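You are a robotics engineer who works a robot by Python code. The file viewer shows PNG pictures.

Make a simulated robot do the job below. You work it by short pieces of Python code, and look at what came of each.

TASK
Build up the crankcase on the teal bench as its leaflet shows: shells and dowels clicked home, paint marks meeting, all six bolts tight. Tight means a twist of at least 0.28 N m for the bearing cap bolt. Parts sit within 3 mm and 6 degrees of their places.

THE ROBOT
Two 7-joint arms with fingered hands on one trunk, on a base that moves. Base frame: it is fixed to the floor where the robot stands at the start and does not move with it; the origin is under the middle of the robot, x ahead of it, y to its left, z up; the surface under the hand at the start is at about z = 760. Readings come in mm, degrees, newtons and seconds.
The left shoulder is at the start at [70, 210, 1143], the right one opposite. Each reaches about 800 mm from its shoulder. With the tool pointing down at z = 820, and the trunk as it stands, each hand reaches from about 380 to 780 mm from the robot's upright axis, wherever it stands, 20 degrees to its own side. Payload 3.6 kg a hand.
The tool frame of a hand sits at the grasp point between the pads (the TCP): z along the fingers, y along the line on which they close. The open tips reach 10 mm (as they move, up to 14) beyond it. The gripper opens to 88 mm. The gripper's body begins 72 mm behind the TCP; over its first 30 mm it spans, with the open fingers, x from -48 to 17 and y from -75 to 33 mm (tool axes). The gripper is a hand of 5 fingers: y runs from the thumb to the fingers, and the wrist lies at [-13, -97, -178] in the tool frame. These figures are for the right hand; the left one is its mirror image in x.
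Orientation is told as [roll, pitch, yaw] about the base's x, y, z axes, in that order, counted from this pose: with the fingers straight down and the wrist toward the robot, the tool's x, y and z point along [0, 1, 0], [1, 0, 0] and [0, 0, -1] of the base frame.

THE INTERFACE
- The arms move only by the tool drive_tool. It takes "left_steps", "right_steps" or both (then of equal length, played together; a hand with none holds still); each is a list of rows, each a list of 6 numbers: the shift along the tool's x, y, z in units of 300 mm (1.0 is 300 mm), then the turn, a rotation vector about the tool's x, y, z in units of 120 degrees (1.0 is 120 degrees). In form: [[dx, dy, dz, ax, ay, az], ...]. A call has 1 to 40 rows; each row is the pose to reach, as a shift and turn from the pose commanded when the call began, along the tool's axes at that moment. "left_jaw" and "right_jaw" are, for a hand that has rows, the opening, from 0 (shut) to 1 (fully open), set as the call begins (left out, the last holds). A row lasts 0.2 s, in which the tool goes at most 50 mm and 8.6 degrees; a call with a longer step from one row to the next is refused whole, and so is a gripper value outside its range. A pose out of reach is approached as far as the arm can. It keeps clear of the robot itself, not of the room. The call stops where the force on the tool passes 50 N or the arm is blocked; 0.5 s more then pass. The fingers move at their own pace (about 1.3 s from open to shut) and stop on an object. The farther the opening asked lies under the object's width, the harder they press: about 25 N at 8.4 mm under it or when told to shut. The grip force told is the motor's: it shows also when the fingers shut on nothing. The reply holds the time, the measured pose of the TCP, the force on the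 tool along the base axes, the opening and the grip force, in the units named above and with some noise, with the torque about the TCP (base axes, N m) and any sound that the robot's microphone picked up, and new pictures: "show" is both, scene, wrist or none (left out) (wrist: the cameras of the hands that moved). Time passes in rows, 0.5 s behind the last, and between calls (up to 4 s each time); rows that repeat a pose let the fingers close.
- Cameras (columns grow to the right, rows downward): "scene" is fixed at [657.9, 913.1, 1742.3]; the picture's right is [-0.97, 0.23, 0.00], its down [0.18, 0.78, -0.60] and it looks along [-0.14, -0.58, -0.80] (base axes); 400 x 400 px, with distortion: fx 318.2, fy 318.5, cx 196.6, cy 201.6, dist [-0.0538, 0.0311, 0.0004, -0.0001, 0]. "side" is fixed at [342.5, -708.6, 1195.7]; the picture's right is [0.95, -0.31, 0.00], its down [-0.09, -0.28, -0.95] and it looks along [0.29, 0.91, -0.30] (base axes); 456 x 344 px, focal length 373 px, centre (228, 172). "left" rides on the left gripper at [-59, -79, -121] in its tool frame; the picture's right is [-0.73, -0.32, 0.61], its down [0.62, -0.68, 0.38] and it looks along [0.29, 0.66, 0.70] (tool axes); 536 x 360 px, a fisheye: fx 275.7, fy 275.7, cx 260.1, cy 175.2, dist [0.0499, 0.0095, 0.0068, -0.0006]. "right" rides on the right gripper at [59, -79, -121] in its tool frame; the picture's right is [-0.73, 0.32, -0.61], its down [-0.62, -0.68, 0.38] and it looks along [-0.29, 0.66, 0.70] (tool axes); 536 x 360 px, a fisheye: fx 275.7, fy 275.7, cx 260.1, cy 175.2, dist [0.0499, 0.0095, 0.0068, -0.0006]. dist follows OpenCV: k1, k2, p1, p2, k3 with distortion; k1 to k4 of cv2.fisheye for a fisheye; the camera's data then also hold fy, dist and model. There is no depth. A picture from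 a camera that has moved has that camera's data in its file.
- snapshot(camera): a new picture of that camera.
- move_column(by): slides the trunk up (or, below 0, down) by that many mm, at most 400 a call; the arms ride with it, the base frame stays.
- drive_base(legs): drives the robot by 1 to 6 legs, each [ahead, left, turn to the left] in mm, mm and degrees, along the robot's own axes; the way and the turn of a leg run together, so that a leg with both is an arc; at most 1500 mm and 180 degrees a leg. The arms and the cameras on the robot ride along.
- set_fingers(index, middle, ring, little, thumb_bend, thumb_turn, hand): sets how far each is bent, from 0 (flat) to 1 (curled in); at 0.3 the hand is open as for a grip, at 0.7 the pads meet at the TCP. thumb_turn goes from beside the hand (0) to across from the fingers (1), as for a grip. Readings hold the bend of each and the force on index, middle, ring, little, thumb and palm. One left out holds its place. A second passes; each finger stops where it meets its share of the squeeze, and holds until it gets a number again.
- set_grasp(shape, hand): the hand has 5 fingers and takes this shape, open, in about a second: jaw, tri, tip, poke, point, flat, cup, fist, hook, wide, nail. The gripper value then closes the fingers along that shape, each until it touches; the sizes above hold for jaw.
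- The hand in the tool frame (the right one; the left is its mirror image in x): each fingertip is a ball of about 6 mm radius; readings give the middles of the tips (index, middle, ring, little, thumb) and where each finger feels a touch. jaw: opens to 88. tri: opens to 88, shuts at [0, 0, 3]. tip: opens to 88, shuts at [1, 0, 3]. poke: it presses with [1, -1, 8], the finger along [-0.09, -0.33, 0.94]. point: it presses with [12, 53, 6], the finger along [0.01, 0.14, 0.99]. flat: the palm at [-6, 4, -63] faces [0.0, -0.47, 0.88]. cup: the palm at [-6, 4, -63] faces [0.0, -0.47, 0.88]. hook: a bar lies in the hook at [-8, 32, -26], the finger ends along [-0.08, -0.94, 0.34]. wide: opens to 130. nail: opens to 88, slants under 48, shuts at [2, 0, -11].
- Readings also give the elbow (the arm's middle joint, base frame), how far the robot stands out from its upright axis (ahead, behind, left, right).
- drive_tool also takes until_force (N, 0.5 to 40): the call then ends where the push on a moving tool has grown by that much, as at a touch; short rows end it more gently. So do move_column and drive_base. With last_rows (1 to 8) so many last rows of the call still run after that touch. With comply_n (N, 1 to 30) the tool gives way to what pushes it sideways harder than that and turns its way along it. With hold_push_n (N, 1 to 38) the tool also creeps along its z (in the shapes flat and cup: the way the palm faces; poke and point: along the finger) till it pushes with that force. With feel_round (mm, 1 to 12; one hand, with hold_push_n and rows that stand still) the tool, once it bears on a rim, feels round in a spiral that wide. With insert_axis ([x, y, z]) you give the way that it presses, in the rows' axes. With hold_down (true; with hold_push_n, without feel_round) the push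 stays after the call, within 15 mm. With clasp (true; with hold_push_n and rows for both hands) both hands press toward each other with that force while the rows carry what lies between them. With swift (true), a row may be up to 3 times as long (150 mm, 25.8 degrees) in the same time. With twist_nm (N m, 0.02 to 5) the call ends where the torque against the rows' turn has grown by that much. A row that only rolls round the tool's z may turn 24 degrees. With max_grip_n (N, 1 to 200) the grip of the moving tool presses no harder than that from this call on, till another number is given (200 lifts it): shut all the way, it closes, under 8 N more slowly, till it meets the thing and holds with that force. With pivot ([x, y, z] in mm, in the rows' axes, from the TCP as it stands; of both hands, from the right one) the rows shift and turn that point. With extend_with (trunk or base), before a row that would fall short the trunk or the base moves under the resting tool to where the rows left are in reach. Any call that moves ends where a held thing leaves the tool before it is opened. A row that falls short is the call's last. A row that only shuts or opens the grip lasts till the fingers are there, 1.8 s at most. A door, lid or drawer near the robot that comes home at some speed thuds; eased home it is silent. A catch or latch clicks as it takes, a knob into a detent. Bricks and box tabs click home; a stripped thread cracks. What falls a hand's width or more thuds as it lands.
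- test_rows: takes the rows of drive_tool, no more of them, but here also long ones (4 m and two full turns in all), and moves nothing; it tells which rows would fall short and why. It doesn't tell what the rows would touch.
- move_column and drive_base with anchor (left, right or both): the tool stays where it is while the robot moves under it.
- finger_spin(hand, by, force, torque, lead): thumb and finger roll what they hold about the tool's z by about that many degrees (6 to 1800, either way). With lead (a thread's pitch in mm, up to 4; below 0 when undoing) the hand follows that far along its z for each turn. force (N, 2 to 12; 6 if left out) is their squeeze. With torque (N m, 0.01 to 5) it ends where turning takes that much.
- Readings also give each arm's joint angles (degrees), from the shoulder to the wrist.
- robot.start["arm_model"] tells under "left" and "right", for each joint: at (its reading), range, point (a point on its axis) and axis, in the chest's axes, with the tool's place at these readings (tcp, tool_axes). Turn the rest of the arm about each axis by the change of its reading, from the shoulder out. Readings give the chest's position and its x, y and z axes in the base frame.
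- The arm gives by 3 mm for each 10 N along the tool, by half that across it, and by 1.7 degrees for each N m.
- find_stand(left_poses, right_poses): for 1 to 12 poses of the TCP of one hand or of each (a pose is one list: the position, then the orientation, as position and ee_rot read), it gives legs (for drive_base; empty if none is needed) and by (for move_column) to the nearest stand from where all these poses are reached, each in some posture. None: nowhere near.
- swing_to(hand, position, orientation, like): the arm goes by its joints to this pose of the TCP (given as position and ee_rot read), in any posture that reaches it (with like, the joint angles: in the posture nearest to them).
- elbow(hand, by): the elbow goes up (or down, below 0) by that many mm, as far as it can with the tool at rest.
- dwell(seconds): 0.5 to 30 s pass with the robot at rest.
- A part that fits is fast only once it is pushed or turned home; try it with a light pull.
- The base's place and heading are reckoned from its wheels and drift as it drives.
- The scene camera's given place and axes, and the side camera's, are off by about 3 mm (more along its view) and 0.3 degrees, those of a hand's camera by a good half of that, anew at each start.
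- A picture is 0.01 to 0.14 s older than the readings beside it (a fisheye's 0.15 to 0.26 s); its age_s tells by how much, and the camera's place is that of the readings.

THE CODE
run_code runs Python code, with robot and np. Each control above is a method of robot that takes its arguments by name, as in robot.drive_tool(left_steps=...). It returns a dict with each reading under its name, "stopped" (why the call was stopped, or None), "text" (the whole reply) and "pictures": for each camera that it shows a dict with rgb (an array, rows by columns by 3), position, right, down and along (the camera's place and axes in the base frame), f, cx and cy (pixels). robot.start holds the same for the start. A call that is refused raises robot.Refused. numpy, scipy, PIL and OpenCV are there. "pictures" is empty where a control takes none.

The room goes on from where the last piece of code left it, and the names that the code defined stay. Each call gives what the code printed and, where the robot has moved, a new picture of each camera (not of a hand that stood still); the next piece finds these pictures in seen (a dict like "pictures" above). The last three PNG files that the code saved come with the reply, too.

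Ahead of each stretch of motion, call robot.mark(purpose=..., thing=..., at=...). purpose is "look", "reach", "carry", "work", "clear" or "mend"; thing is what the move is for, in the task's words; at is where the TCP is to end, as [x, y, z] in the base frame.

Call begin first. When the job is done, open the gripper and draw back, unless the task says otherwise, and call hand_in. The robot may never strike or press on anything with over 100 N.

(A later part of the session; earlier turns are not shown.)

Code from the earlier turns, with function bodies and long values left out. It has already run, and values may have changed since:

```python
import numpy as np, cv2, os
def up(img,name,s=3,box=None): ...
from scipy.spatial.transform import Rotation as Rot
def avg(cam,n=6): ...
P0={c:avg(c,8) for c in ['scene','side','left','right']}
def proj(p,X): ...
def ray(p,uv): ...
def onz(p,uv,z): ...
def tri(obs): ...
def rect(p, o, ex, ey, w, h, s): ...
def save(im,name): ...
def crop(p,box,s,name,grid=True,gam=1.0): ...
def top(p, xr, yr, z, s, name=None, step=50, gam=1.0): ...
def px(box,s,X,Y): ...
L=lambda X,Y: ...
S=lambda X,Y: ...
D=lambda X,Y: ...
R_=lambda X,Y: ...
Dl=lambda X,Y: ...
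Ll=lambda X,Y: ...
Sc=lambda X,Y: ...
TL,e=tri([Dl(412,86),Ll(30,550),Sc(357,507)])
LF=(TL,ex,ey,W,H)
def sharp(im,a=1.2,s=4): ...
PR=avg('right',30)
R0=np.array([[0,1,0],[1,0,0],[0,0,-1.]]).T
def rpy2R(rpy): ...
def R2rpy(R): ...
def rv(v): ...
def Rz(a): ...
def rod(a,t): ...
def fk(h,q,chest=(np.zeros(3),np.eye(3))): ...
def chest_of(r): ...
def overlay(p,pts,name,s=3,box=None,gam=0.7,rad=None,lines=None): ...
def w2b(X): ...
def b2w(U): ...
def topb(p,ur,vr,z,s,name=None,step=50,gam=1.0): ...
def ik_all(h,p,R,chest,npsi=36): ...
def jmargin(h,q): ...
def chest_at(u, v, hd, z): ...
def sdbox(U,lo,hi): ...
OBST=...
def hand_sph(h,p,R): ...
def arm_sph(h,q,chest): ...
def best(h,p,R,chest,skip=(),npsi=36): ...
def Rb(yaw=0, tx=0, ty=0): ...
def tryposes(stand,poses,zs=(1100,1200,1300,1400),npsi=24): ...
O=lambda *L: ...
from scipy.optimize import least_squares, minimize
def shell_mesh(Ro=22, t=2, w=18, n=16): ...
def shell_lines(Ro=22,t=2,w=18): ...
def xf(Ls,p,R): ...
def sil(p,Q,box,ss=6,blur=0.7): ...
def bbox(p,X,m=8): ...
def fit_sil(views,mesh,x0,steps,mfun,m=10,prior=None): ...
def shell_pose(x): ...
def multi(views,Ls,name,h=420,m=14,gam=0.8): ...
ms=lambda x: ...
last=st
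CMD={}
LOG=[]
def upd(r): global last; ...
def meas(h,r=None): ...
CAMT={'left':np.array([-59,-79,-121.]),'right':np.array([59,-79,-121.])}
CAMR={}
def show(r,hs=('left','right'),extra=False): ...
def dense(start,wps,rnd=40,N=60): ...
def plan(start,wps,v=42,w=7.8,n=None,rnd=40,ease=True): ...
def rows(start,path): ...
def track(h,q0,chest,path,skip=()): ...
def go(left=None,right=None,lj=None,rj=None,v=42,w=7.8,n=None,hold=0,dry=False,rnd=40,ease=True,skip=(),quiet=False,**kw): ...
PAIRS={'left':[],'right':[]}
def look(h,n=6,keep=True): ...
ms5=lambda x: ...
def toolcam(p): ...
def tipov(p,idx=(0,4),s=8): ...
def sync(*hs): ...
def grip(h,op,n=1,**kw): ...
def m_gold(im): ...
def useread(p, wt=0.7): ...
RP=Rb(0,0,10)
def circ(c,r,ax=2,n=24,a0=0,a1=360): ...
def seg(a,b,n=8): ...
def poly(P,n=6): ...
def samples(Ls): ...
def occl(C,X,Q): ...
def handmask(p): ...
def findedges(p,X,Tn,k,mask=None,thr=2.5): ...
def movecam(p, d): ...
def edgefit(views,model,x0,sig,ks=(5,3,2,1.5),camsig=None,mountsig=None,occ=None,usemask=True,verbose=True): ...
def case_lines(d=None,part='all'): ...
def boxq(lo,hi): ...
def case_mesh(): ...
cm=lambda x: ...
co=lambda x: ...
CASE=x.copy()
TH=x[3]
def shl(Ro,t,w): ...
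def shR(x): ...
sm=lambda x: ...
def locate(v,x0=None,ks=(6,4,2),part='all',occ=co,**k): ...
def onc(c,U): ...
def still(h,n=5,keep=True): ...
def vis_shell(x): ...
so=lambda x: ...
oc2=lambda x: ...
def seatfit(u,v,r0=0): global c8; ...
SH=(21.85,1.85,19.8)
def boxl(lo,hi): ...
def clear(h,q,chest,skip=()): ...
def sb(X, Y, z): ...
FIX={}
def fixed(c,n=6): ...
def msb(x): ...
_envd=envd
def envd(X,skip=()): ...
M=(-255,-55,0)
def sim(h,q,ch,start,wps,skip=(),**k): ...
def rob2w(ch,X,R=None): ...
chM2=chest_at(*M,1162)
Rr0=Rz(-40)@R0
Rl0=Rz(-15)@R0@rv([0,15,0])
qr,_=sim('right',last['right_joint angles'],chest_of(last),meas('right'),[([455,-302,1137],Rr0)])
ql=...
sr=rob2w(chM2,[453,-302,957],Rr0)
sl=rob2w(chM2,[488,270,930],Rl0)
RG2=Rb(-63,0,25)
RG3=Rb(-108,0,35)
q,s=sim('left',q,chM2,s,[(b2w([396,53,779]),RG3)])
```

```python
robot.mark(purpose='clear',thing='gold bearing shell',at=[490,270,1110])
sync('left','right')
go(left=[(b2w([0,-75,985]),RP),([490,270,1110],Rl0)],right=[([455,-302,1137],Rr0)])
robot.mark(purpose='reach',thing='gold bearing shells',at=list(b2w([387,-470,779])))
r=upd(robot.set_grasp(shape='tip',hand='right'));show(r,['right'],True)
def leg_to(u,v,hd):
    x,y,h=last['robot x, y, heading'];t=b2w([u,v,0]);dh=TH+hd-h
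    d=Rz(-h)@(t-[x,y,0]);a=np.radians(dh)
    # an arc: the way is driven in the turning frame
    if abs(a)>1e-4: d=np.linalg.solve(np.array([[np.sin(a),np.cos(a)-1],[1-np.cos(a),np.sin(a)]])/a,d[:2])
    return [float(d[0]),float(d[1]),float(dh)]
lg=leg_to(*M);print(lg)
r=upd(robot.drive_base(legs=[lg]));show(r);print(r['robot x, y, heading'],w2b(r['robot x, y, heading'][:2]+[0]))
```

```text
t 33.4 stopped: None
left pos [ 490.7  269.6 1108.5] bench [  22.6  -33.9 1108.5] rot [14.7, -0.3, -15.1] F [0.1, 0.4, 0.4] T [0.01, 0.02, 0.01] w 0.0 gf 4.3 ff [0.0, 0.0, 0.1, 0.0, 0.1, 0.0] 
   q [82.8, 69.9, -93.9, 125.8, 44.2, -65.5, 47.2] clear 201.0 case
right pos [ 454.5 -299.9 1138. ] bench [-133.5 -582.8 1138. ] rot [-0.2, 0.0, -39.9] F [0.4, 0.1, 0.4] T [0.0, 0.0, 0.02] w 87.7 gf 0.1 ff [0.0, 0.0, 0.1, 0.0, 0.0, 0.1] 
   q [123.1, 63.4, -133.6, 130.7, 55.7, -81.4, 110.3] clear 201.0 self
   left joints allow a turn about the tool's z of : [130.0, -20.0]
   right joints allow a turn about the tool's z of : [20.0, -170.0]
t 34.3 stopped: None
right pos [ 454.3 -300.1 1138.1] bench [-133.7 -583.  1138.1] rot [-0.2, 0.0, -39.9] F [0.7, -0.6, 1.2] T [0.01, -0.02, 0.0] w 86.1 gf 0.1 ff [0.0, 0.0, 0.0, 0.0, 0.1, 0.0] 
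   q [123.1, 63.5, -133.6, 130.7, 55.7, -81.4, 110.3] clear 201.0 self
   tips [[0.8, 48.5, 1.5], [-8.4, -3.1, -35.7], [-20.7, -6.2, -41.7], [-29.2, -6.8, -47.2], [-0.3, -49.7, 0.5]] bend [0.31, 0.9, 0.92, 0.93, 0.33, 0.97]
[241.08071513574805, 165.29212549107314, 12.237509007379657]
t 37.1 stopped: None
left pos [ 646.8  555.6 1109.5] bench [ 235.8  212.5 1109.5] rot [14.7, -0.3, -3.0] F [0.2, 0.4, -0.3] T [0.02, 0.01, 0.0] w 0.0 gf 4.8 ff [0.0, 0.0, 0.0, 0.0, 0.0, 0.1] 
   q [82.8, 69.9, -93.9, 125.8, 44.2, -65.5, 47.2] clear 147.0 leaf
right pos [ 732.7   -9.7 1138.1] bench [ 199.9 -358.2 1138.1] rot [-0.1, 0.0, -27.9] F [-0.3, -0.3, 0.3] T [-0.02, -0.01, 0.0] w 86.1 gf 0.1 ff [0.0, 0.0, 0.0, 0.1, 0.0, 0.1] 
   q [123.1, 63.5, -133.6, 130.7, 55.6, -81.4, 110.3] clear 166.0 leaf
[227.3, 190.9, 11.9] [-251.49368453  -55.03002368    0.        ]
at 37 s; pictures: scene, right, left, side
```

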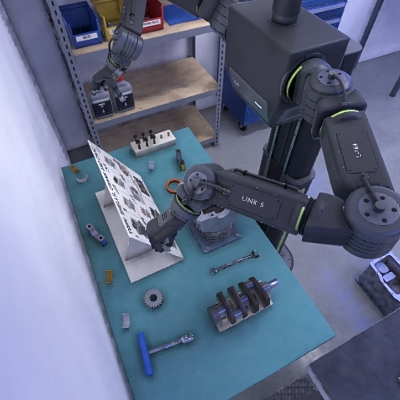

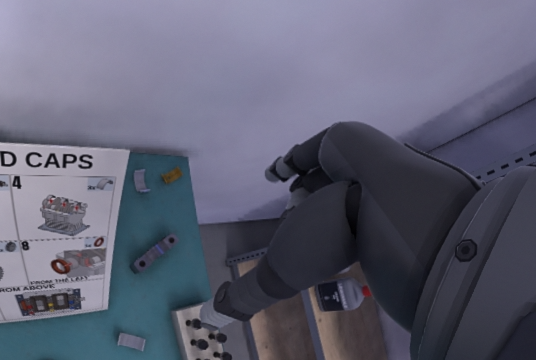

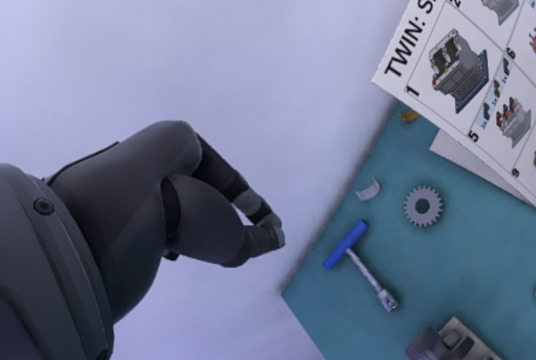

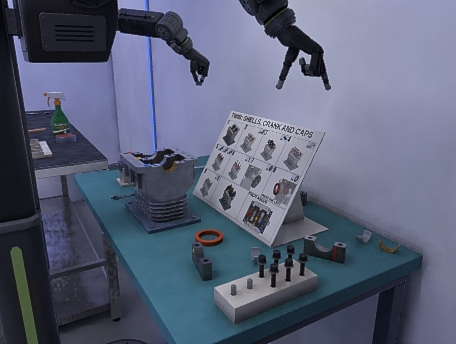

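```python
la=still('left');ra=still('right')
r=upd(robot.move_column(by=-180));show(r)
lb=still('left',8);rb=still('right',16)
crop(rb,(0,0,536,360),3,'a.png')
save(sharp(rect(rb,TL+LF[1]*300+LF[2]*20,LF[1],LF[2],130,200,7),0.8,6),'b.png')
crop(lb,(0,0,536,360),3,'c.png')
```

```text
t 40.2 stopped: None
left pos [649.1 556.3 930.5] bench [238.2 212.7 930.5] rot [14.7, -0.3, -3.0] F [-0.1, -0.5, -0.4] T [-0.03, 0.01, 0.01] w 0.0 gf 4.9 ff [0.0, 0.1, 0.0, 0.0, 0.0, 0.0] 
   q [83.2, 69.9, -94.2, 125.9, 44.4, -65.5, 47.3] clear 81.0 leaf
right pos [732.3  -9.8 959.8] bench [ 199.5 -358.2  959.8] rot [-0.1, 0.0, -27.9] F [0.1, 0.1, -0.4] T [-0.01, 0.0, 0.0] w 86.1 gf 0.0 ff [0.0, 0.1, 0.0, 0.0, 0.0, 0.1] 
   q [123.2, 63.5, -133.6, 130.7, 55.8, -81.4, 110.2] clear 64.0 leaf
at 41 s; pictures: scene, right, left, side, a.png, b.png, c.png
```

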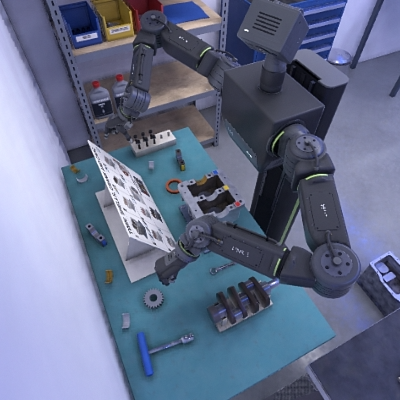

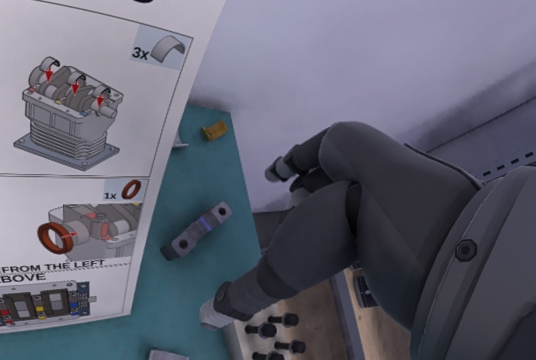

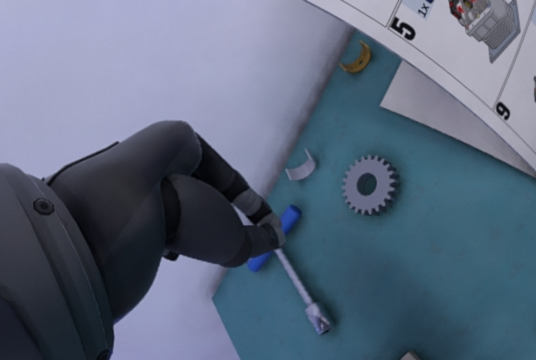

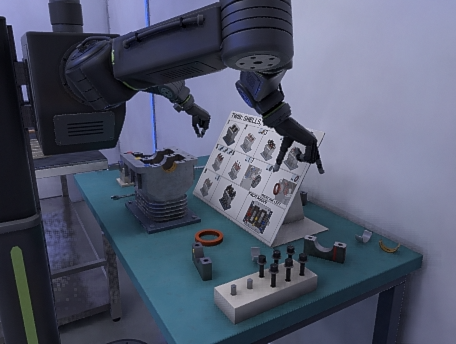

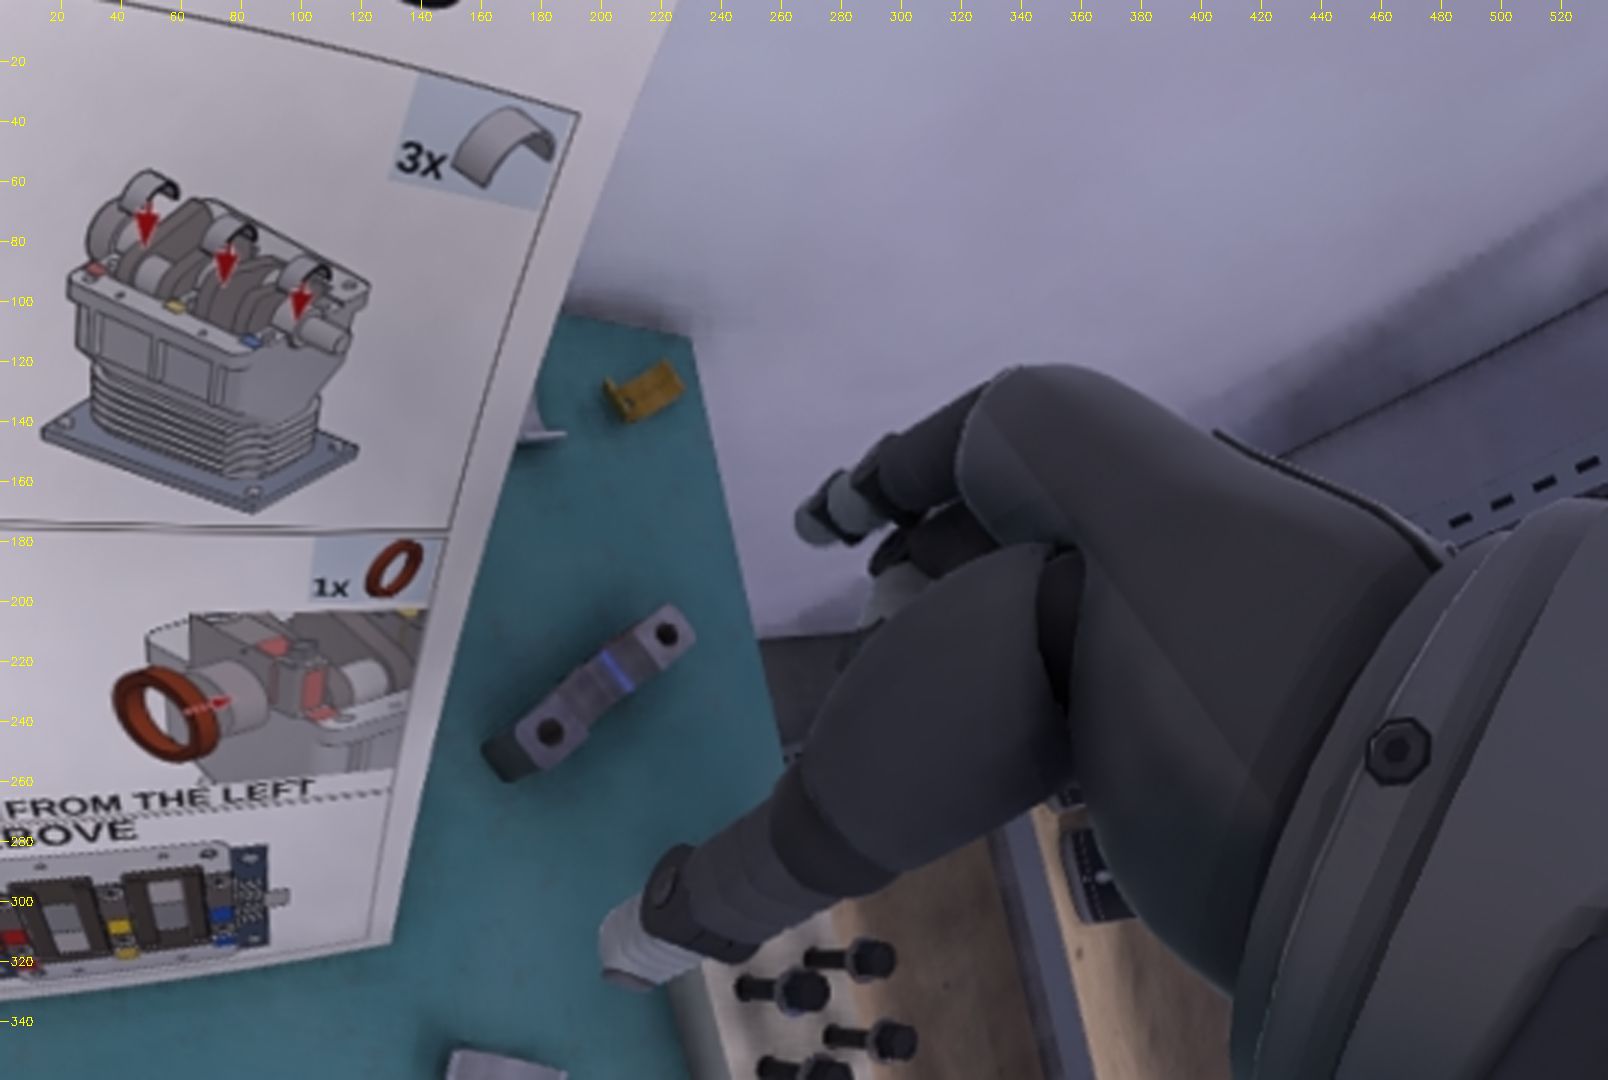

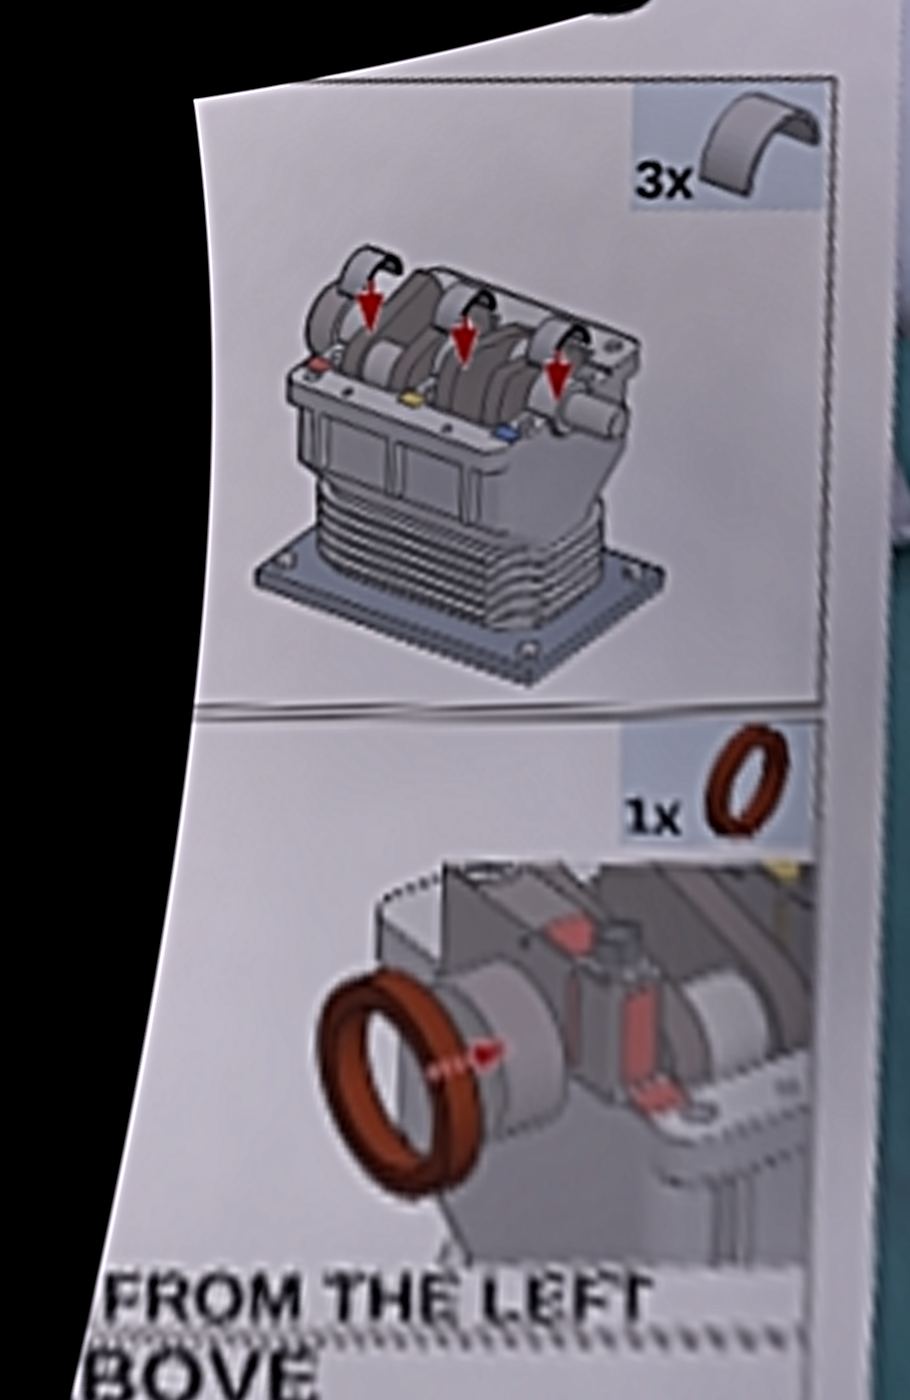

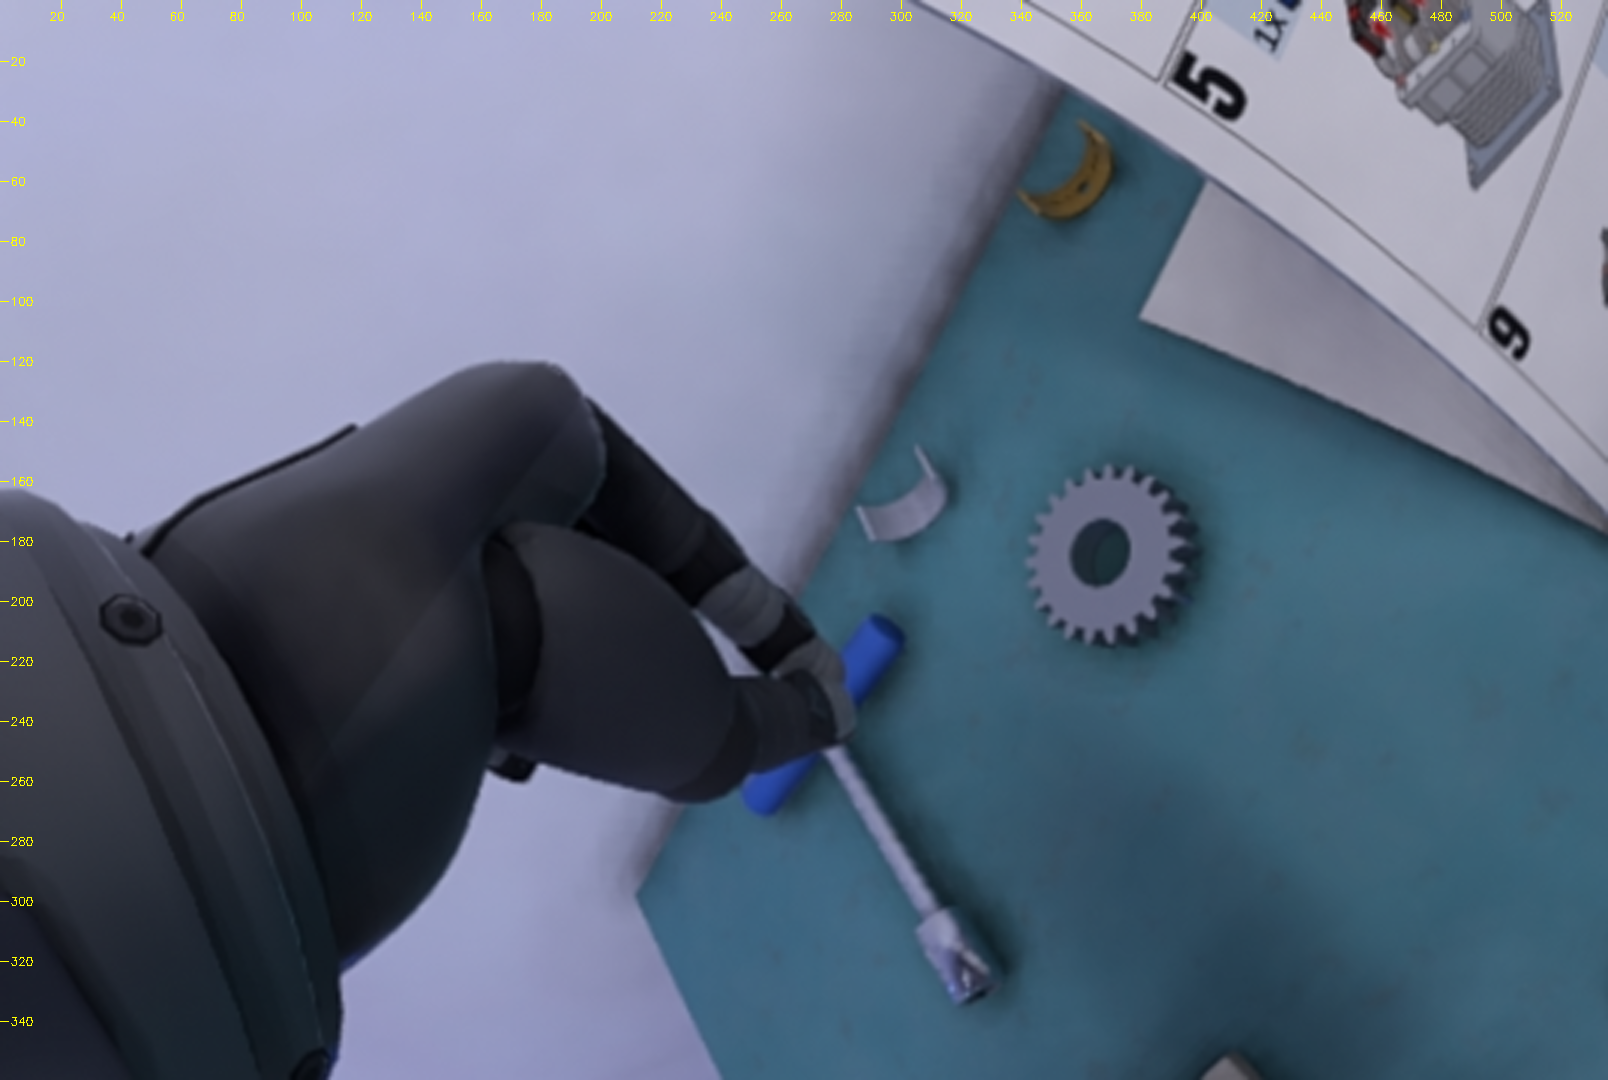

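```python
g2,e=fit_sil([rb],msb,[387,-470,-63],[1,1,2],m_gold,m=8);print(g2,e, fit_sil([ra],msb,[387,-470,-63],[1,1,2],m_gold,m=8))
g3,e=fit_sil([lb],msb,[396,53,-108],[1,1,2],m_gold,m=8);print(g3,e)
for uv in [(351,34),(320,85),(285,165),(215,295)]: print('edge',w2b(onz(lb,uv,760)).round())
print('base corner',w2b(onz(lb,(379.5,105.5),762)).round())
shp=lambda g:xf(shl(*SH),b2w([g[0],g[1],781.8]),Rz(TH+g[2]))
multi([rb,ra],shp(g2),'a.png',300);multi([lb],shp(g3),'b.png',300)
RG2=Rb(g2[2],0,25);RG3=Rb(g3[2],0,35)
sync('left','right')
WR=[(b2w([290,-460,905]),Rb(-55,0,15)),(b2w([g2[0]-12,g2[1]-4,825]),RG2)]
WL=[(b2w([345,190,880]),Rb(-75,0,30)),(b2w([g3[0]-12,g3[1]+14,822]),RG3)]
go(left=WL,right=WR,dry=True)
```

```text
[ 386.69078878 -473.62014493  -62.03097059] 9.972236642840567 (array([ 385.80742248, -472.82098198,  -63.02296327]), np.float64(2.1318383072895837))
[ 400.57258348   52.15434792 -111.49330021] 57.270930579364055
edge [446.  12. 760.]
edge [455. 101. 760.]
edge [440. 230. 760.]
edge [436. 507. 760.]
base corner [340.  98. 762.]
left 15 {'worst': (25, 'sup1', 14), 'jm': 19, 'err': np.float64(0.3), 'q': array([  67.,   31.,  -84.,   55.,  126.,  -49., -123.])}
right 15 {'worst': (37, 'leaf', 7), 'jm': 0, 'err': np.float64(0.1), 'q': array([  83.,   55., -115.,   77.,   40.,  -45.,  127.])}
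every row is in reach
left fingertips at the last pose, as now bent (base frame): [[827.0, 443.0, 818.0], [807.0, 450.0, 865.0], [814.0, 452.0, 878.0], [820.0, 451.0, 887.0], [830.0, 450.0, 820.0]]
right fingertips at the last pose, as now bent (base frame): [[960.0, -124.0, 822.0], [908.0, -101.0, 857.0], [895.0, -108.0, 857.0], [886.0, -114.0, 858.0], [896.0, -50.0, 823.0]]
at 41 s; pictures: scene, side, a.png, b.png
```

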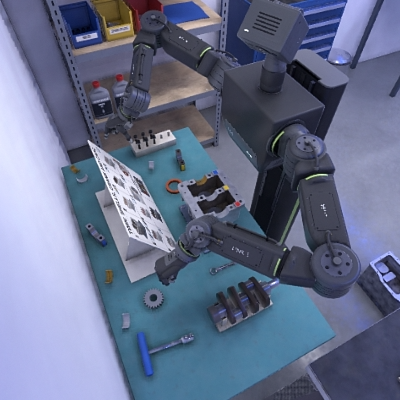

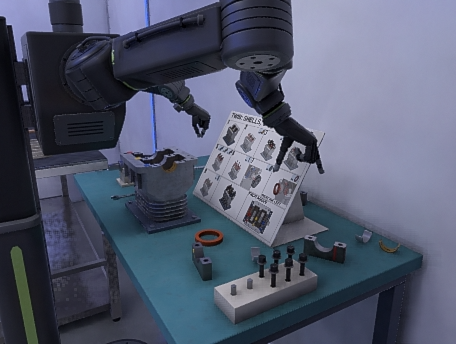

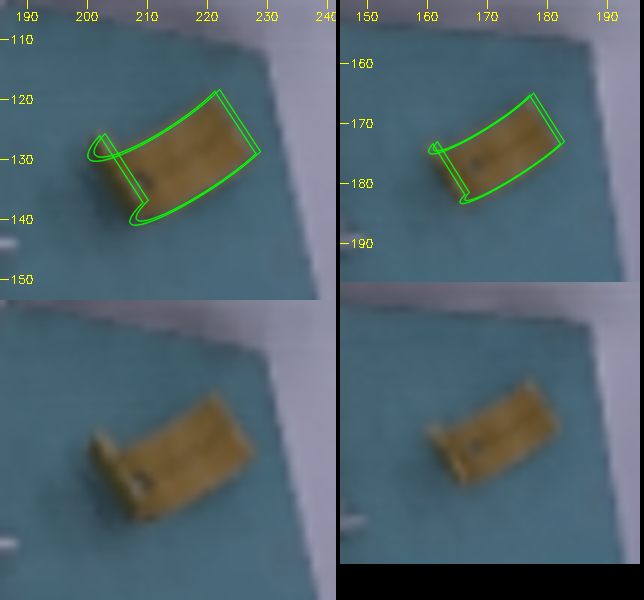

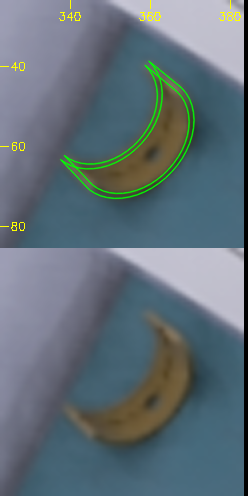

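```python
go(left=WL,right=WR,lj=62/88,rj=62/88)
lc=still('left');rc=still('right');show(last,extra=True)
def msb4(x): return shell_mesh(*SH)@Rz(TH+x[2]).T+b2w([x[0],x[1],x[3]])
g2,e=fit_sil([rc],msb,g2[:3],[1,1,2],m_gold,m=8);print(g2,e,fit_sil([ra,rb,rc],msb4,list(g2)+[781.8],[1,1,2,1],m_gold,m=8))
g3,e=fit_sil([lc],msb,g3[:3],[1,1,2],m_gold,m=8);print(g3,e,fit_sil([lb,lc],msb4,list(g3)+[781.8],[1,1,2,1],m_gold,m=8))
multi([rc],shp(g2),'a.png',400);multi([lc],shp(g3),'b.png',400)
```

```text
t 44.3 stopped: None
left pos [827.2 442.3 819.7] bench [388.1  63.5 819.7] rot [35.0, -0.3, -99.5] F [1.0, 0.2, -0.7] T [-0.05, -0.01, -0.02] w 62.3 gf 0.1 ff [0.1, 0.0, 0.1, 0.1, 0.0, 0.0] 
   q [66.4, 31.4, -82.5, 56.9, 124.5, -48.8, -122.3] clear 22.0 sup1
right pos [927.7 -89.5 823.4] bench [ 373.6 -477.5  823.4] rot [25.1, 0.0, -49.8] F [0.4, -0.6, -0.6] T [-0.01, 0.01, 0.0] w 63.2 gf 0.1 ff [0.1, 0.0, 0.1, 0.0, 0.0, 0.1] 
   q [86.1, 54.6, -119.9, 78.9, 39.0, -44.2, 131.1] clear 61.0 leaf
   left joints allow a turn about the tool's z of : [110.0, -190.0]
   right joints allow a turn about the tool's z of : [80.0, -110.0]
t 44.8 stopped: None
left pos [826.6 444.1 823.2] bench [387.9  65.4 823.2] rot [35.0, -0.3, -99.5] F [-0.5, -0.2, 0.3] T [0.03, -0.01, -0.01] w 62.3 gf 0.0 ff [0.0, 0.1, 0.0, 0.0, 0.1, 0.1] 
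   q [66.5, 31.3, -82.5, 56.8, 124.5, -48.8, -122.2] clear 22.0 sup1
   tips [[0.0, 37.4, 1.7], [7.6, -2.9, -40.3], [21.0, -6.0, -46.0], [30.4, -7.1, -52.2], [-0.4, -38.3, 3.0]] bend [0.42, 0.93, 0.95, 0.96, 0.4, 1.0]
right pos [927.8 -89.5 823.4] bench [ 373.7 -477.5  823.4] rot [25.1, 0.0, -49.8] F [0.4, -0.4, -0.1] T [0.0, 0.0, 0.0] w 63.2 gf 0.1 ff [0.0, 0.0, 0.0, 0.0, 0.0, 0.0] 
   q [86.1, 54.6, -119.9, 78.9, 39.0, -44.2, 131.2] clear 61.0 leaf
   tips [[0.0, 36.1, 3.7], [-7.4, -3.0, -40.2], [-21.4, -6.3, -46.0], [-31.0, -6.5, -52.3], [0.1, -37.2, 3.7]] bend [0.42, 0.93, 0.95, 0.96, 0.41, 0.99]
   left_mean force : [0.0, -0.07, -0.17]
   right_mean force : [-0.03, -0.04, -0.31]
   _dw : True
[ 386.03023569 -472.7729359   -63.3108714 ] 60.32740764029539 (array([ 385.90420585, -472.58452061,  -63.31632113,  782.43910654]), np.float64(84.38108952040041))
[ 399.09456939   48.16239162 -110.80889245] 63.617819440881135 (array([ 396.4450567 ,   52.40612251, -110.36866156,  785.6813109 ]), np.float64(181.51697397635053))
at 45 s; pictures: scene, right, left, side, a.png, b.png
```

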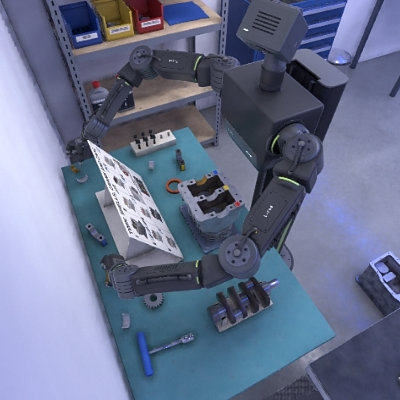

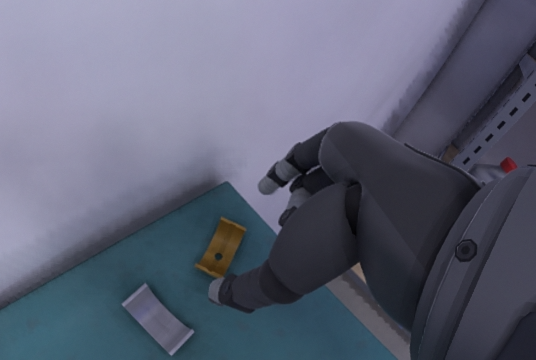

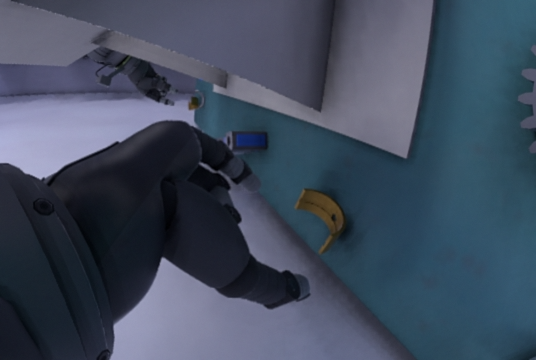

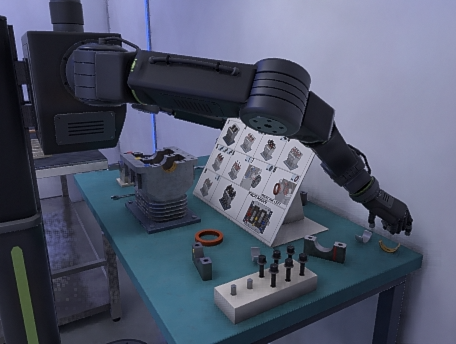

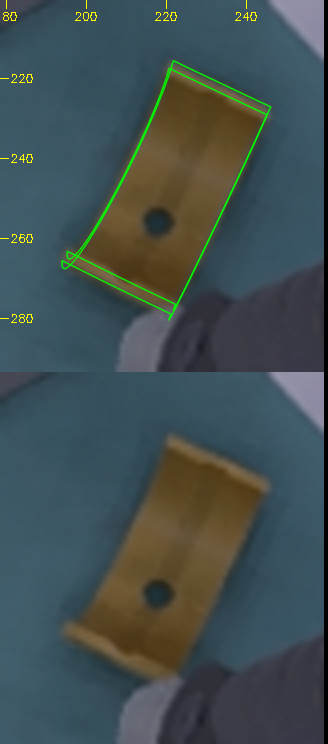

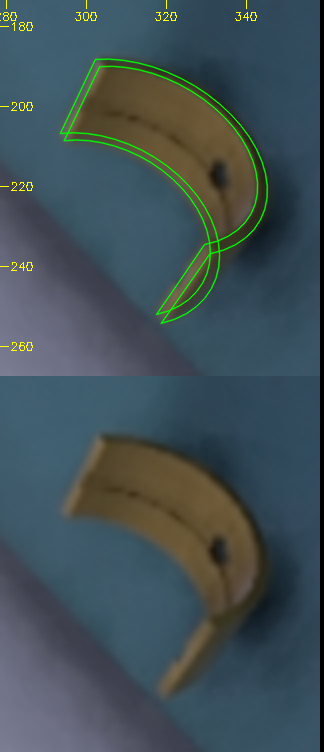

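```python
for r in LOG:
    s=''
    for h in ('left','right'):
        p,R,_,_=fk(h,r[h+'_joint angles'],chest_of(r));s+=' %s %s |'%((np.array(r[h+'_position'])-p).round(1),np.degrees(Rot.from_matrix(rpy2R(r[h+'_ee_rot'])@R.T).as_rotvec()).round(2))
    print(r['clock'],s,r['chest position'],r['chest axes'][2][:2])
for h in PAIRS: print(h,np.array([a[0] for a in PAIRS[h]]).round(1).tolist(),np.median([a[0] for a in PAIRS[h]],0))
```

```text
3.5  [ 2.1  0.9 -0.1] [-0.01  0.18  0.01] | [ 2.1  0.4 -0.4] [0.06 0.09 0.02] | [3.1, 1.9, 1342.8] [0.0023, 0.001]
4.4  [ 2.2  0.4 -0. ] [-0.07  0.19 -0.05] | [ 2.5 -0.1 -0.5] [ 0.02  0.07 -0.05] | [3.1, 2.0, 1342.8] [0.0023, 0.001]
7.3  [ 2.4  0.3 -0.5] [-0.01  0.05  0.09] | [ 2.2 -1.2 -1.7] [-0.01  0.16  0.05] | [3.2, 1.3, 1342.9] [0.0027, 0.0003]
8.9  [ 2.6  0.5 -1.3] [0.06 0.05 0.01] | [ 2.6 -1.1 -0.6] [ 0.1   0.11 -0.03] | [3.2, 0.9, 1343.2] [0.0027, 0.0]
10.2  [ 1.6 -0.3 -2.6] [-0.2   0.1  -0.06] | [ 2.4 -1.1 -1.3] [0.07 0.16 0.05] | [3.2, 0.8, 1342.6] [0.0028, 0.0]
11.6  [ 2.6  1.1 -2.1] [-0.04  0.02  0.14] | [ 2.4 -1.2 -1.3] [ 0.13  0.16 -0.03] | [3.2, 0.8, 1342.6] [0.0028, 0.0]
14.2  [ 2.2 -0.3 -1.5] [-0.11  0.1   0.07] | [ 2.6 -0.6 -1.5] [-0.02  0.12  0.05] | [3.3, 1.2, 1342.9] [0.003, 0.0004]
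14.7  [ 1.9 -0.5 -1.8] [-0.1   0.1   0.04] | [ 2.6 -0.5 -1.5] [-0.02  0.12  0.05] | [3.4, 1.2, 1342.9] [0.003, 0.0005]
15.8  [ 3.8 -0.4 -1.4] [-0.17  0.19 -0.14] | [ 2.6 -0.5 -1.6] [-0.02  0.12  0.05] | [3.3, 1.1, 1343.0] [0.003, 0.0004]
16.3  [ 3.9  0.  -1.3] [-0.1   0.21 -0.08] | [ 2.7 -0.5 -1.7] [-0.03  0.13  0.05] | [3.1, 1.0, 1342.9] [0.0028, 0.0003]
17.9  [ 2.6 -0.6 -1.9] [-0.01  0.23  0.05] | [ 2.7 -0.6 -1.5] [-0.02  0.12  0.05] | [3.3, 1.2, 1342.9] [0.003, 0.0004]
18.4  [ 2.6 -0.6 -1.9] [-0.01  0.23  0.05] | [ 2.7 -0.6 -1.5] [-0.02  0.12  0.05] | [3.3, 1.2, 1342.9] [0.003, 0.0004]
19.2  [ 2.2  0.2 -2.2] [0.01 0.24 0.06] | [ 2.6 -0.6 -1.5] [-0.02  0.13  0.05] | [3.3, 1.2, 1342.9] [0.0029, 0.0004]
20.7  [ 2.2  0.  -2.1] [-0.04  0.21  0.13] | [ 2.7 -0.6 -1.5] [-0.02  0.12  0.05] | [3.3, 1.2, 1342.9] [0.003, 0.0004]
23.0  [ 2.8  1.4 -0.1] [-0.05  0.21 -0.02] | [ 2.4  0.5 -0.7] [-0.09  0.16 -0.01] | [3.4, -0.7, 1341.8] [0.0029, 0.0003]
23.5  [ 2.5  1.2 -0.5] [-0.1   0.14 -0.1 ] | [ 2.4  0.4 -0.6] [-0.    0.18 -0.01] | [3.0, -1.0, 1341.9] [0.0026, 0.0001]
24.2  [ 3.4  2.4 -0.2] [-0.12  0.22  0.05] | [ 2.6  0.4 -0.3] [-0.01  0.13 -0.06] | [3.4, -0.4, 1341.9] [0.0029, 0.0005]
26.1  [ 3.8  2.4 -0.2] [-0.09  0.13  0.02] | [ 2.4  0.3 -0.6] [ 0.01  0.21 -0.08] | [3.5, -0.5, 1341.9] [0.003, 0.0004]
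28.2  [ 1.9  0.9 -1.8] [ 0.04  0.09 -0.06] | [ 2.2  0.8 -0.6] [-0.01  0.14  0.05] | [3.6, -0.5, 1341.8] [0.0031, 0.0004]
28.7  [ 1.7  0.9 -2. ] [ 0.03  0.08 -0.02] | [ 2.4  0.4 -0.6] [ 0.01  0.21 -0.08] | [3.5, -0.6, 1341.9] [0.003, 0.0004]
30.0  [ 0.8  1.7 -2.7] [0.01 0.05 0.01] | [ 1.6  0.7 -1.5] [0.07 0.07 0.  ] | [3.5, 0.0, 1344.0] [0.0022, 0.0004]
30.5  [ 0.3  1.3 -3.2] [ 0.05  0.11 -0.11] | [ 1.3  0.2 -2.1] [0.   0.12 0.09] | [3.6, -0.5, 1344.0] [0.0023, 0.0]
33.4  [ 1.9  0.9 -2.3] [-0.06  0.12  0.  ] | [ 2.1  1.7 -1.7] [-0.01  0.05 -0.08] | [3.6, -0.4, 1343.9] [0.0023, 0.0001]
34.3  [ 1.9  0.8 -2.3] [-0.06  0.12  0.  ] | [ 2.2  1.9 -1.5] [-0.07  0.05  0.01] | [3.5, -0.4, 1343.9] [0.0023, 0.0001]
37.1  [0.1 0.4 0.3] [-0.11  0.14  0.06] | [2.5 1.  0.2] [ 0.01  0.11 -0.07] | [228.1, 190.6, 1341.8] [0.0016, 0.0]
37.6  [ 1.3  0.9 -0.6] [-0.08  0.11  0.06] | [ 2.1  1.6 -1. ] [-0.05  0.13 -0.07] | [228.3, 190.4, 1342.8] [0.0022, 0.0005]
40.2  [ 4.1  1.1 -0.4] [0.02 0.07 0.07] | [3.8 0.1 0.4] [ 0.02 -0.04 -0.08] | [226.9, 191.4, 1163.3] [0.0024, 0.0006]
40.8  [ 3.6  0.8 -0.7] [-0.14  0.02  0.  ] | [ 3.3 -0.2 -0.2] [-0.07  0.08 -0.01] | [226.8, 191.4, 1163.6] [0.0023, 0.0006]
44.3  [ 1.5  0.3 -3.5] [-0.09  0.21 -0.02] | [ 0.7  1.3 -1.6] [-0.06  0.16  0.01] | [229.6, 189.1, 1165.4] [0.0033, 0.0002]
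44.8  [ 0.   2.5 -0.8] [-0.07  0.22 -0.08] | [ 0.7  1.3 -1.5] [-0.13  0.18  0.09] | [229.7, 189.1, 1165.4] [0.0034, 0.0001]
left [[-57.6, -78.5, -120.4], [-58.9, -79.8, -119.4], [-59.0, -78.4, -121.3], [-58.2, -79.2, -122.8], [-58.0, -79.3, -122.8], [-56.5, -77.9, -120.9], [-56.5, -77.9, -120.9], [-56.5, -77.8, -121.0], [-58.0, -80.7, -119.5], [-58.0, -80.8, -119.4], [-57.2, -79.1, -119.4], [-57.9, -78.5, -121.8], [-56.9, -78.5, -121.5], [-58.5, -79.9, -122.1], [-57.1, -78.9, -119.7], [-58.7, -79.7, -119.5], [-59.0, -80.0, -118.4]] [ -57.9506019   -79.06809742 -120.91857003]
right [[58.1, -78.6, -121.8], [59.2, -78.3, -119.6], [59.4, -78.7, -120.6]] [  59.17762259  -78.61832159 -120.59872439]
at 45 s; pictures: none, as the robot has not moved
```

```python
CAMT['left']=np.array([-58.5,-79,-120.8]);CAMT['right']=np.array([59,-78.8,-120.8])
FKB={'left':np.array([2.3,.7,-1.3]),'right':np.array([2.3,.2,-1.])}
def fuse(h,p=None,usecmd=True,r=None):
    r=r or last;pr,Rr=meas(h,r);pf,Rf,_,_=fk(h,r[h+'_joint angles'],chest_of(r));Rh=Rz(r['robot x, y, heading'][2])
    P=[pr,pf+Rh@FKB[h]];Rs=[Rr,rv(Rh@[-.03,.13,0])@Rf];W=[1,.8]
    if p is not None:
        M=np.c_[p['right'],p['down'],p['along']];u,_,vt=np.linalg.svd(M);Rc=u@vt@CAMR[h].T;P.append(p['position']-Rr@CAMT[h]);Rs.append(Rc);W.append(1)
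    m=np.average(P,0,W)
    if usecmd and np.linalg.norm(CMD[h][0]-m)<2.5: P.append(CMD[h][0]);Rs.append(CMD[h][1] if np.degrees(Rot.from_matrix(CMD[h][1]@Rr.T).magnitude())<.5 else Rr);W.append(1.3)
    return np.average(P,0,W),Rot.from_matrix(Rs).mean(W).as_matrix()
MOUNT={'left':np.zeros(6),'right':np.zeros(6)}
def attool(p,pp,R):
    h=p['cam'];q=dict(p);q['position']=pp+R@CAMT[h];q['right'],q['down'],q['along']=(R@CAMR[h]).T;q['tool']=(pp,R);return movecam(q,MOUNT[h])
def still(h,n=5,keep=True,setcmd=True):
    if not last.get('_dw'):
        r=upd(robot.dwell(seconds=0.5));r['_dw']=True
    p=look(h,n,keep)
    if h not in CAMR: return p
    pp,R=fuse(h,p);p['fused']=(pp,R)
    if setcmd: CMD[h]=(pp,R)
    return attool(p,pp,R)
def sync(*hs):
    for h in hs: CMD[h]=fuse(h)
lc=still('left');rc=still('right');print(w2b(lc['tool'][0]),w2b(rc['tool'][0]))
g2,e=fit_sil([rc],msb,g2[:3],[1,1,2],m_gold,m=8);print(g2,e,fit_sil([rc],msb4,list(g2)+[781.8],[1,1,2,1],m_gold,m=8))
g3,e=fit_sil([lc],msb,g3[:3],[1,1,2],m_gold,m=8);print(g3,e,fit_sil([lc],msb4,list(g3)+[781.8],[1,1,2,1],m_gold,m=8))
def cornerfit(p,uvs,X,x0,sig,pose):
    f=lambda d:np.r_[(proj(p,np.array(X)@pose(x0+d*sig)[1].T+pose(x0+d*sig)[0])-uvs).ravel()/.4,d]
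    x0=np.array(x0,float);sig=np.array(sig,float);o=least_squares(f,np.zeros(len(x0)));return x0+o.x*sig,(o.fun[:-len(x0)]*.4).round(1)
save(np.hstack([crop(rc,(185,205,255,290),10,None,gam=.7),crop(lc,(285,178,355,263),10,None,gam=.7)]),'a.png')
```

```text
[388.73273343  65.43140152 822.16869991] [ 374.34702439 -477.71080656  824.00463466]
[ 386.65007195 -473.13390607  -63.37637286] 69.62412953079784 (array([ 386.57312107, -473.04795111,  -63.23309258,  782.03585545]), np.float64(66.04156166825126))
[ 399.57481136   48.0487614  -110.80321257] 58.32944785500719 (array([ 401.19090359,   45.59036475, -110.91208996,  779.43888208]), np.float64(54.643018900444794))
at 45 s; pictures: a.png
```

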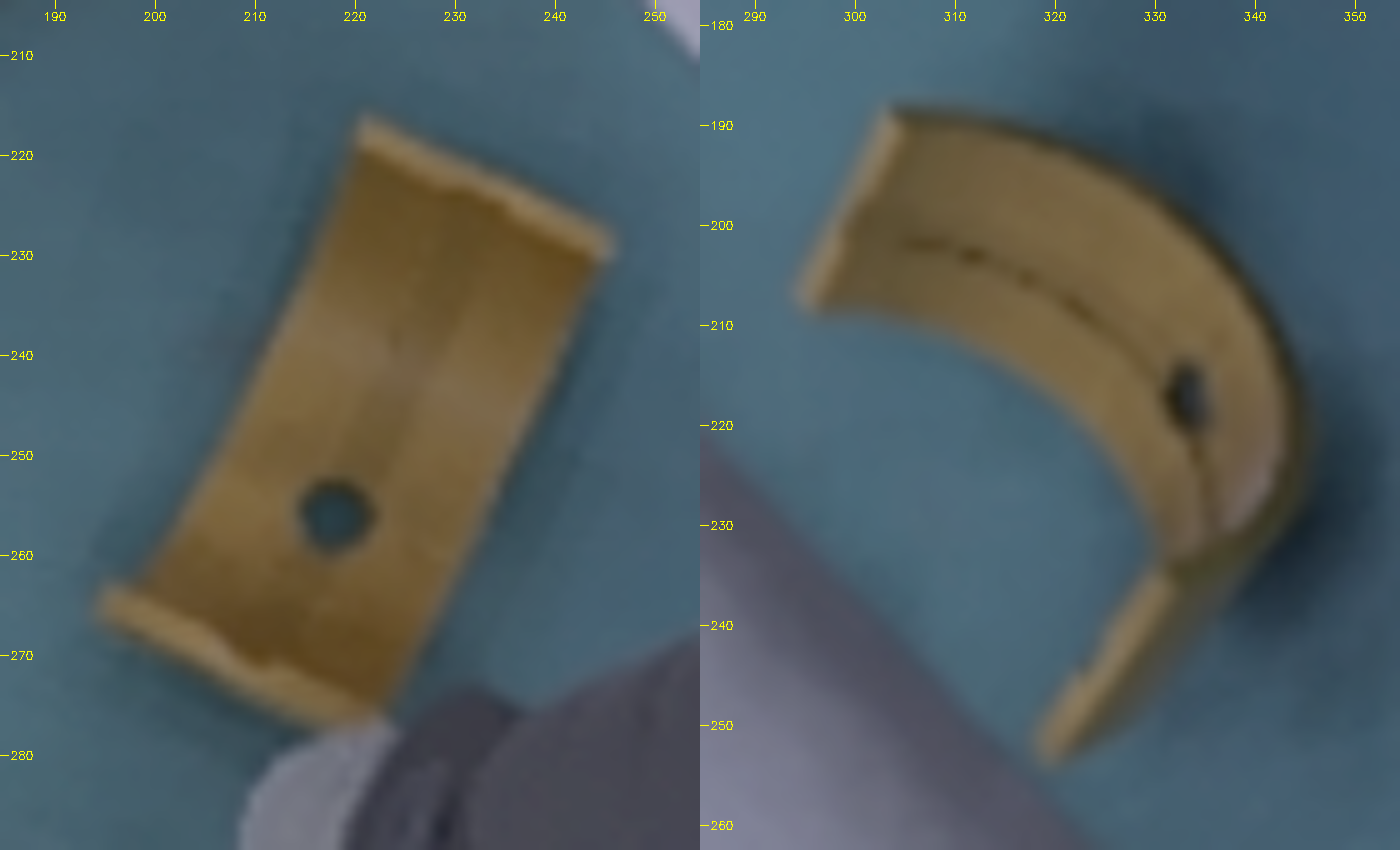

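```python
SH=(21.85,1.85,20.)
pose4=lambda x:(b2w([x[0],x[1],x[3]]),Rz(TH+x[2]))
a=20.9;b=9.9
for sz in (0.3,3):
    print(cornerfit(rc,[px((185,205),10,*q) for q in [(362,128),(610,246),(100,603),(337,517)]],[[a,b,0],[a,-b,0],[-a,b,0],[0,0,-20.7]],list(g2)+[781.8],[3,3,3,sz],pose4))
    print(cornerfit(lc,[px((285,178),10,q[0]-700,q[1]) for q in [(895,113),(805,300),(1165,572),(1043,757),(1187,397)]],[[a,-b,0],[a,b,0],[-a,-b,0],[-a,b,0],[0,0,-20.3]],list(g3)+[781.8],[3,3,3,sz],pose4))
```

```text
(array([ 386.40106591, -472.87716583,  -63.35588523,  781.7449748 ]), array([ 0.4, -0.2, -0.1, -0.4,  0. ,  0. , -0.4,  0.6]))
(array([ 399.13207246,   48.54524404, -110.487649  ,  781.62660642]), array([-0.7,  0.1, -0.5,  0. ,  0. ,  0.6,  0.1, -0.3,  0.9, -0.5]))
(array([ 386.64981937, -473.20118812,  -63.37489009,  780.85761426]), array([ 0.4, -0.1, -0.2, -0.3,  0.2, -0.1, -0.4,  0.6]))
(array([ 399.91432907,   47.41259624, -110.67402398,  780.64649091]), array([-0.5,  0.3, -0.3,  0.1, -0.1,  0.6,  0.1, -0.6,  0.8, -0.5]))
at 45 s; pictures: none, as the robot has not moved
```

```python
def grip2(lj=None,rj=None,n=1,**kw):
    a={}
    if lj is not None: a.update(left_steps=[[0]*6]*n,left_jaw=float(lj))
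    if rj is not None: a.update(right_steps=[[0]*6]*n,right_jaw=float(rj))
    r=upd(robot.drive_tool(**a,**kw));show(r,[h for h,j in (('left',lj),('right',rj)) if j is not None],True);return r
g2=np.array([386.5,-473,-63.3]);g3=np.array([399.4,48.2,-110.6])
RG2=Rb(g2[2],0,25);RG3=Rb(g3[2],0,35)
pr_=b2w([g2[0],g2[1],778.2])-RG2@[0,-.5,3];pl_=b2w([g3[0],g3[1],778.2])-RG3@[0,-.5,2.8]
go(left=[(pl_+[0,0,18],RG3),(pl_,RG3)],right=[(pr_+[0,0,18],RG2),(pr_,RG2)],v=20,rnd=12)
ld=still('left');rd=still('right')
for v,g in ((ld,g3),(rd,g2)):
    x,e=fit_sil([v],msb,g,[1,1,2],m_gold,m=8);p,R=v['tool'];print(x,R.T@(b2w([x[0],x[1],781.5])-p))
save(np.hstack([crop(ld,(220,160,340,310),6,None,gam=.7),crop(rd,(185,160,305,310),6,None,gam=.7)]),'a.png')
```

```text
t 47.1 stopped: None
left pos [840.  429.9 779.7] bench [397.9  48.7 779.7] rot [35.1, 0.1, -98.5] F [-0.6, 0.3, 1.0] T [0.01, 0.01, -0.01] w 62.3 gf 0.1 ff [0.0, 0.0, 0.1, 0.0, 0.0, 0.0] 
   q [62.7, 23.8, -80.2, 45.5, 124.2, -48.7, -127.8] clear 15.0 sup1
right pos [937.5 -80.8 779.9] bench [ 385.  -471.1  779.9] rot [25.1, 0.1, -51.1] F [-0.2, -0.3, -1.0] T [0.02, -0.02, 0.01] w 63.2 gf 0.2 ff [0.0, 0.0, 0.1, 0.0, 0.1, 0.0] 
   q [79.1, 48.6, -118.1, 69.6, 37.4, -41.2, 134.5] clear 32.0 bench
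   left joints allow a turn about the tool's z of : [90.0, -200.0]
   right joints allow a turn about the tool's z of : [60.0, -60.0]
[ 399.75525311   47.89799789 -110.82481558] [2.94102845 0.081345   0.4939279 ]
[ 386.20460308 -473.04488918  -63.32243844] [ 0.56399209  0.19347654 -0.64670822]
at 48 s; pictures: scene, right, left, side, a.png
```

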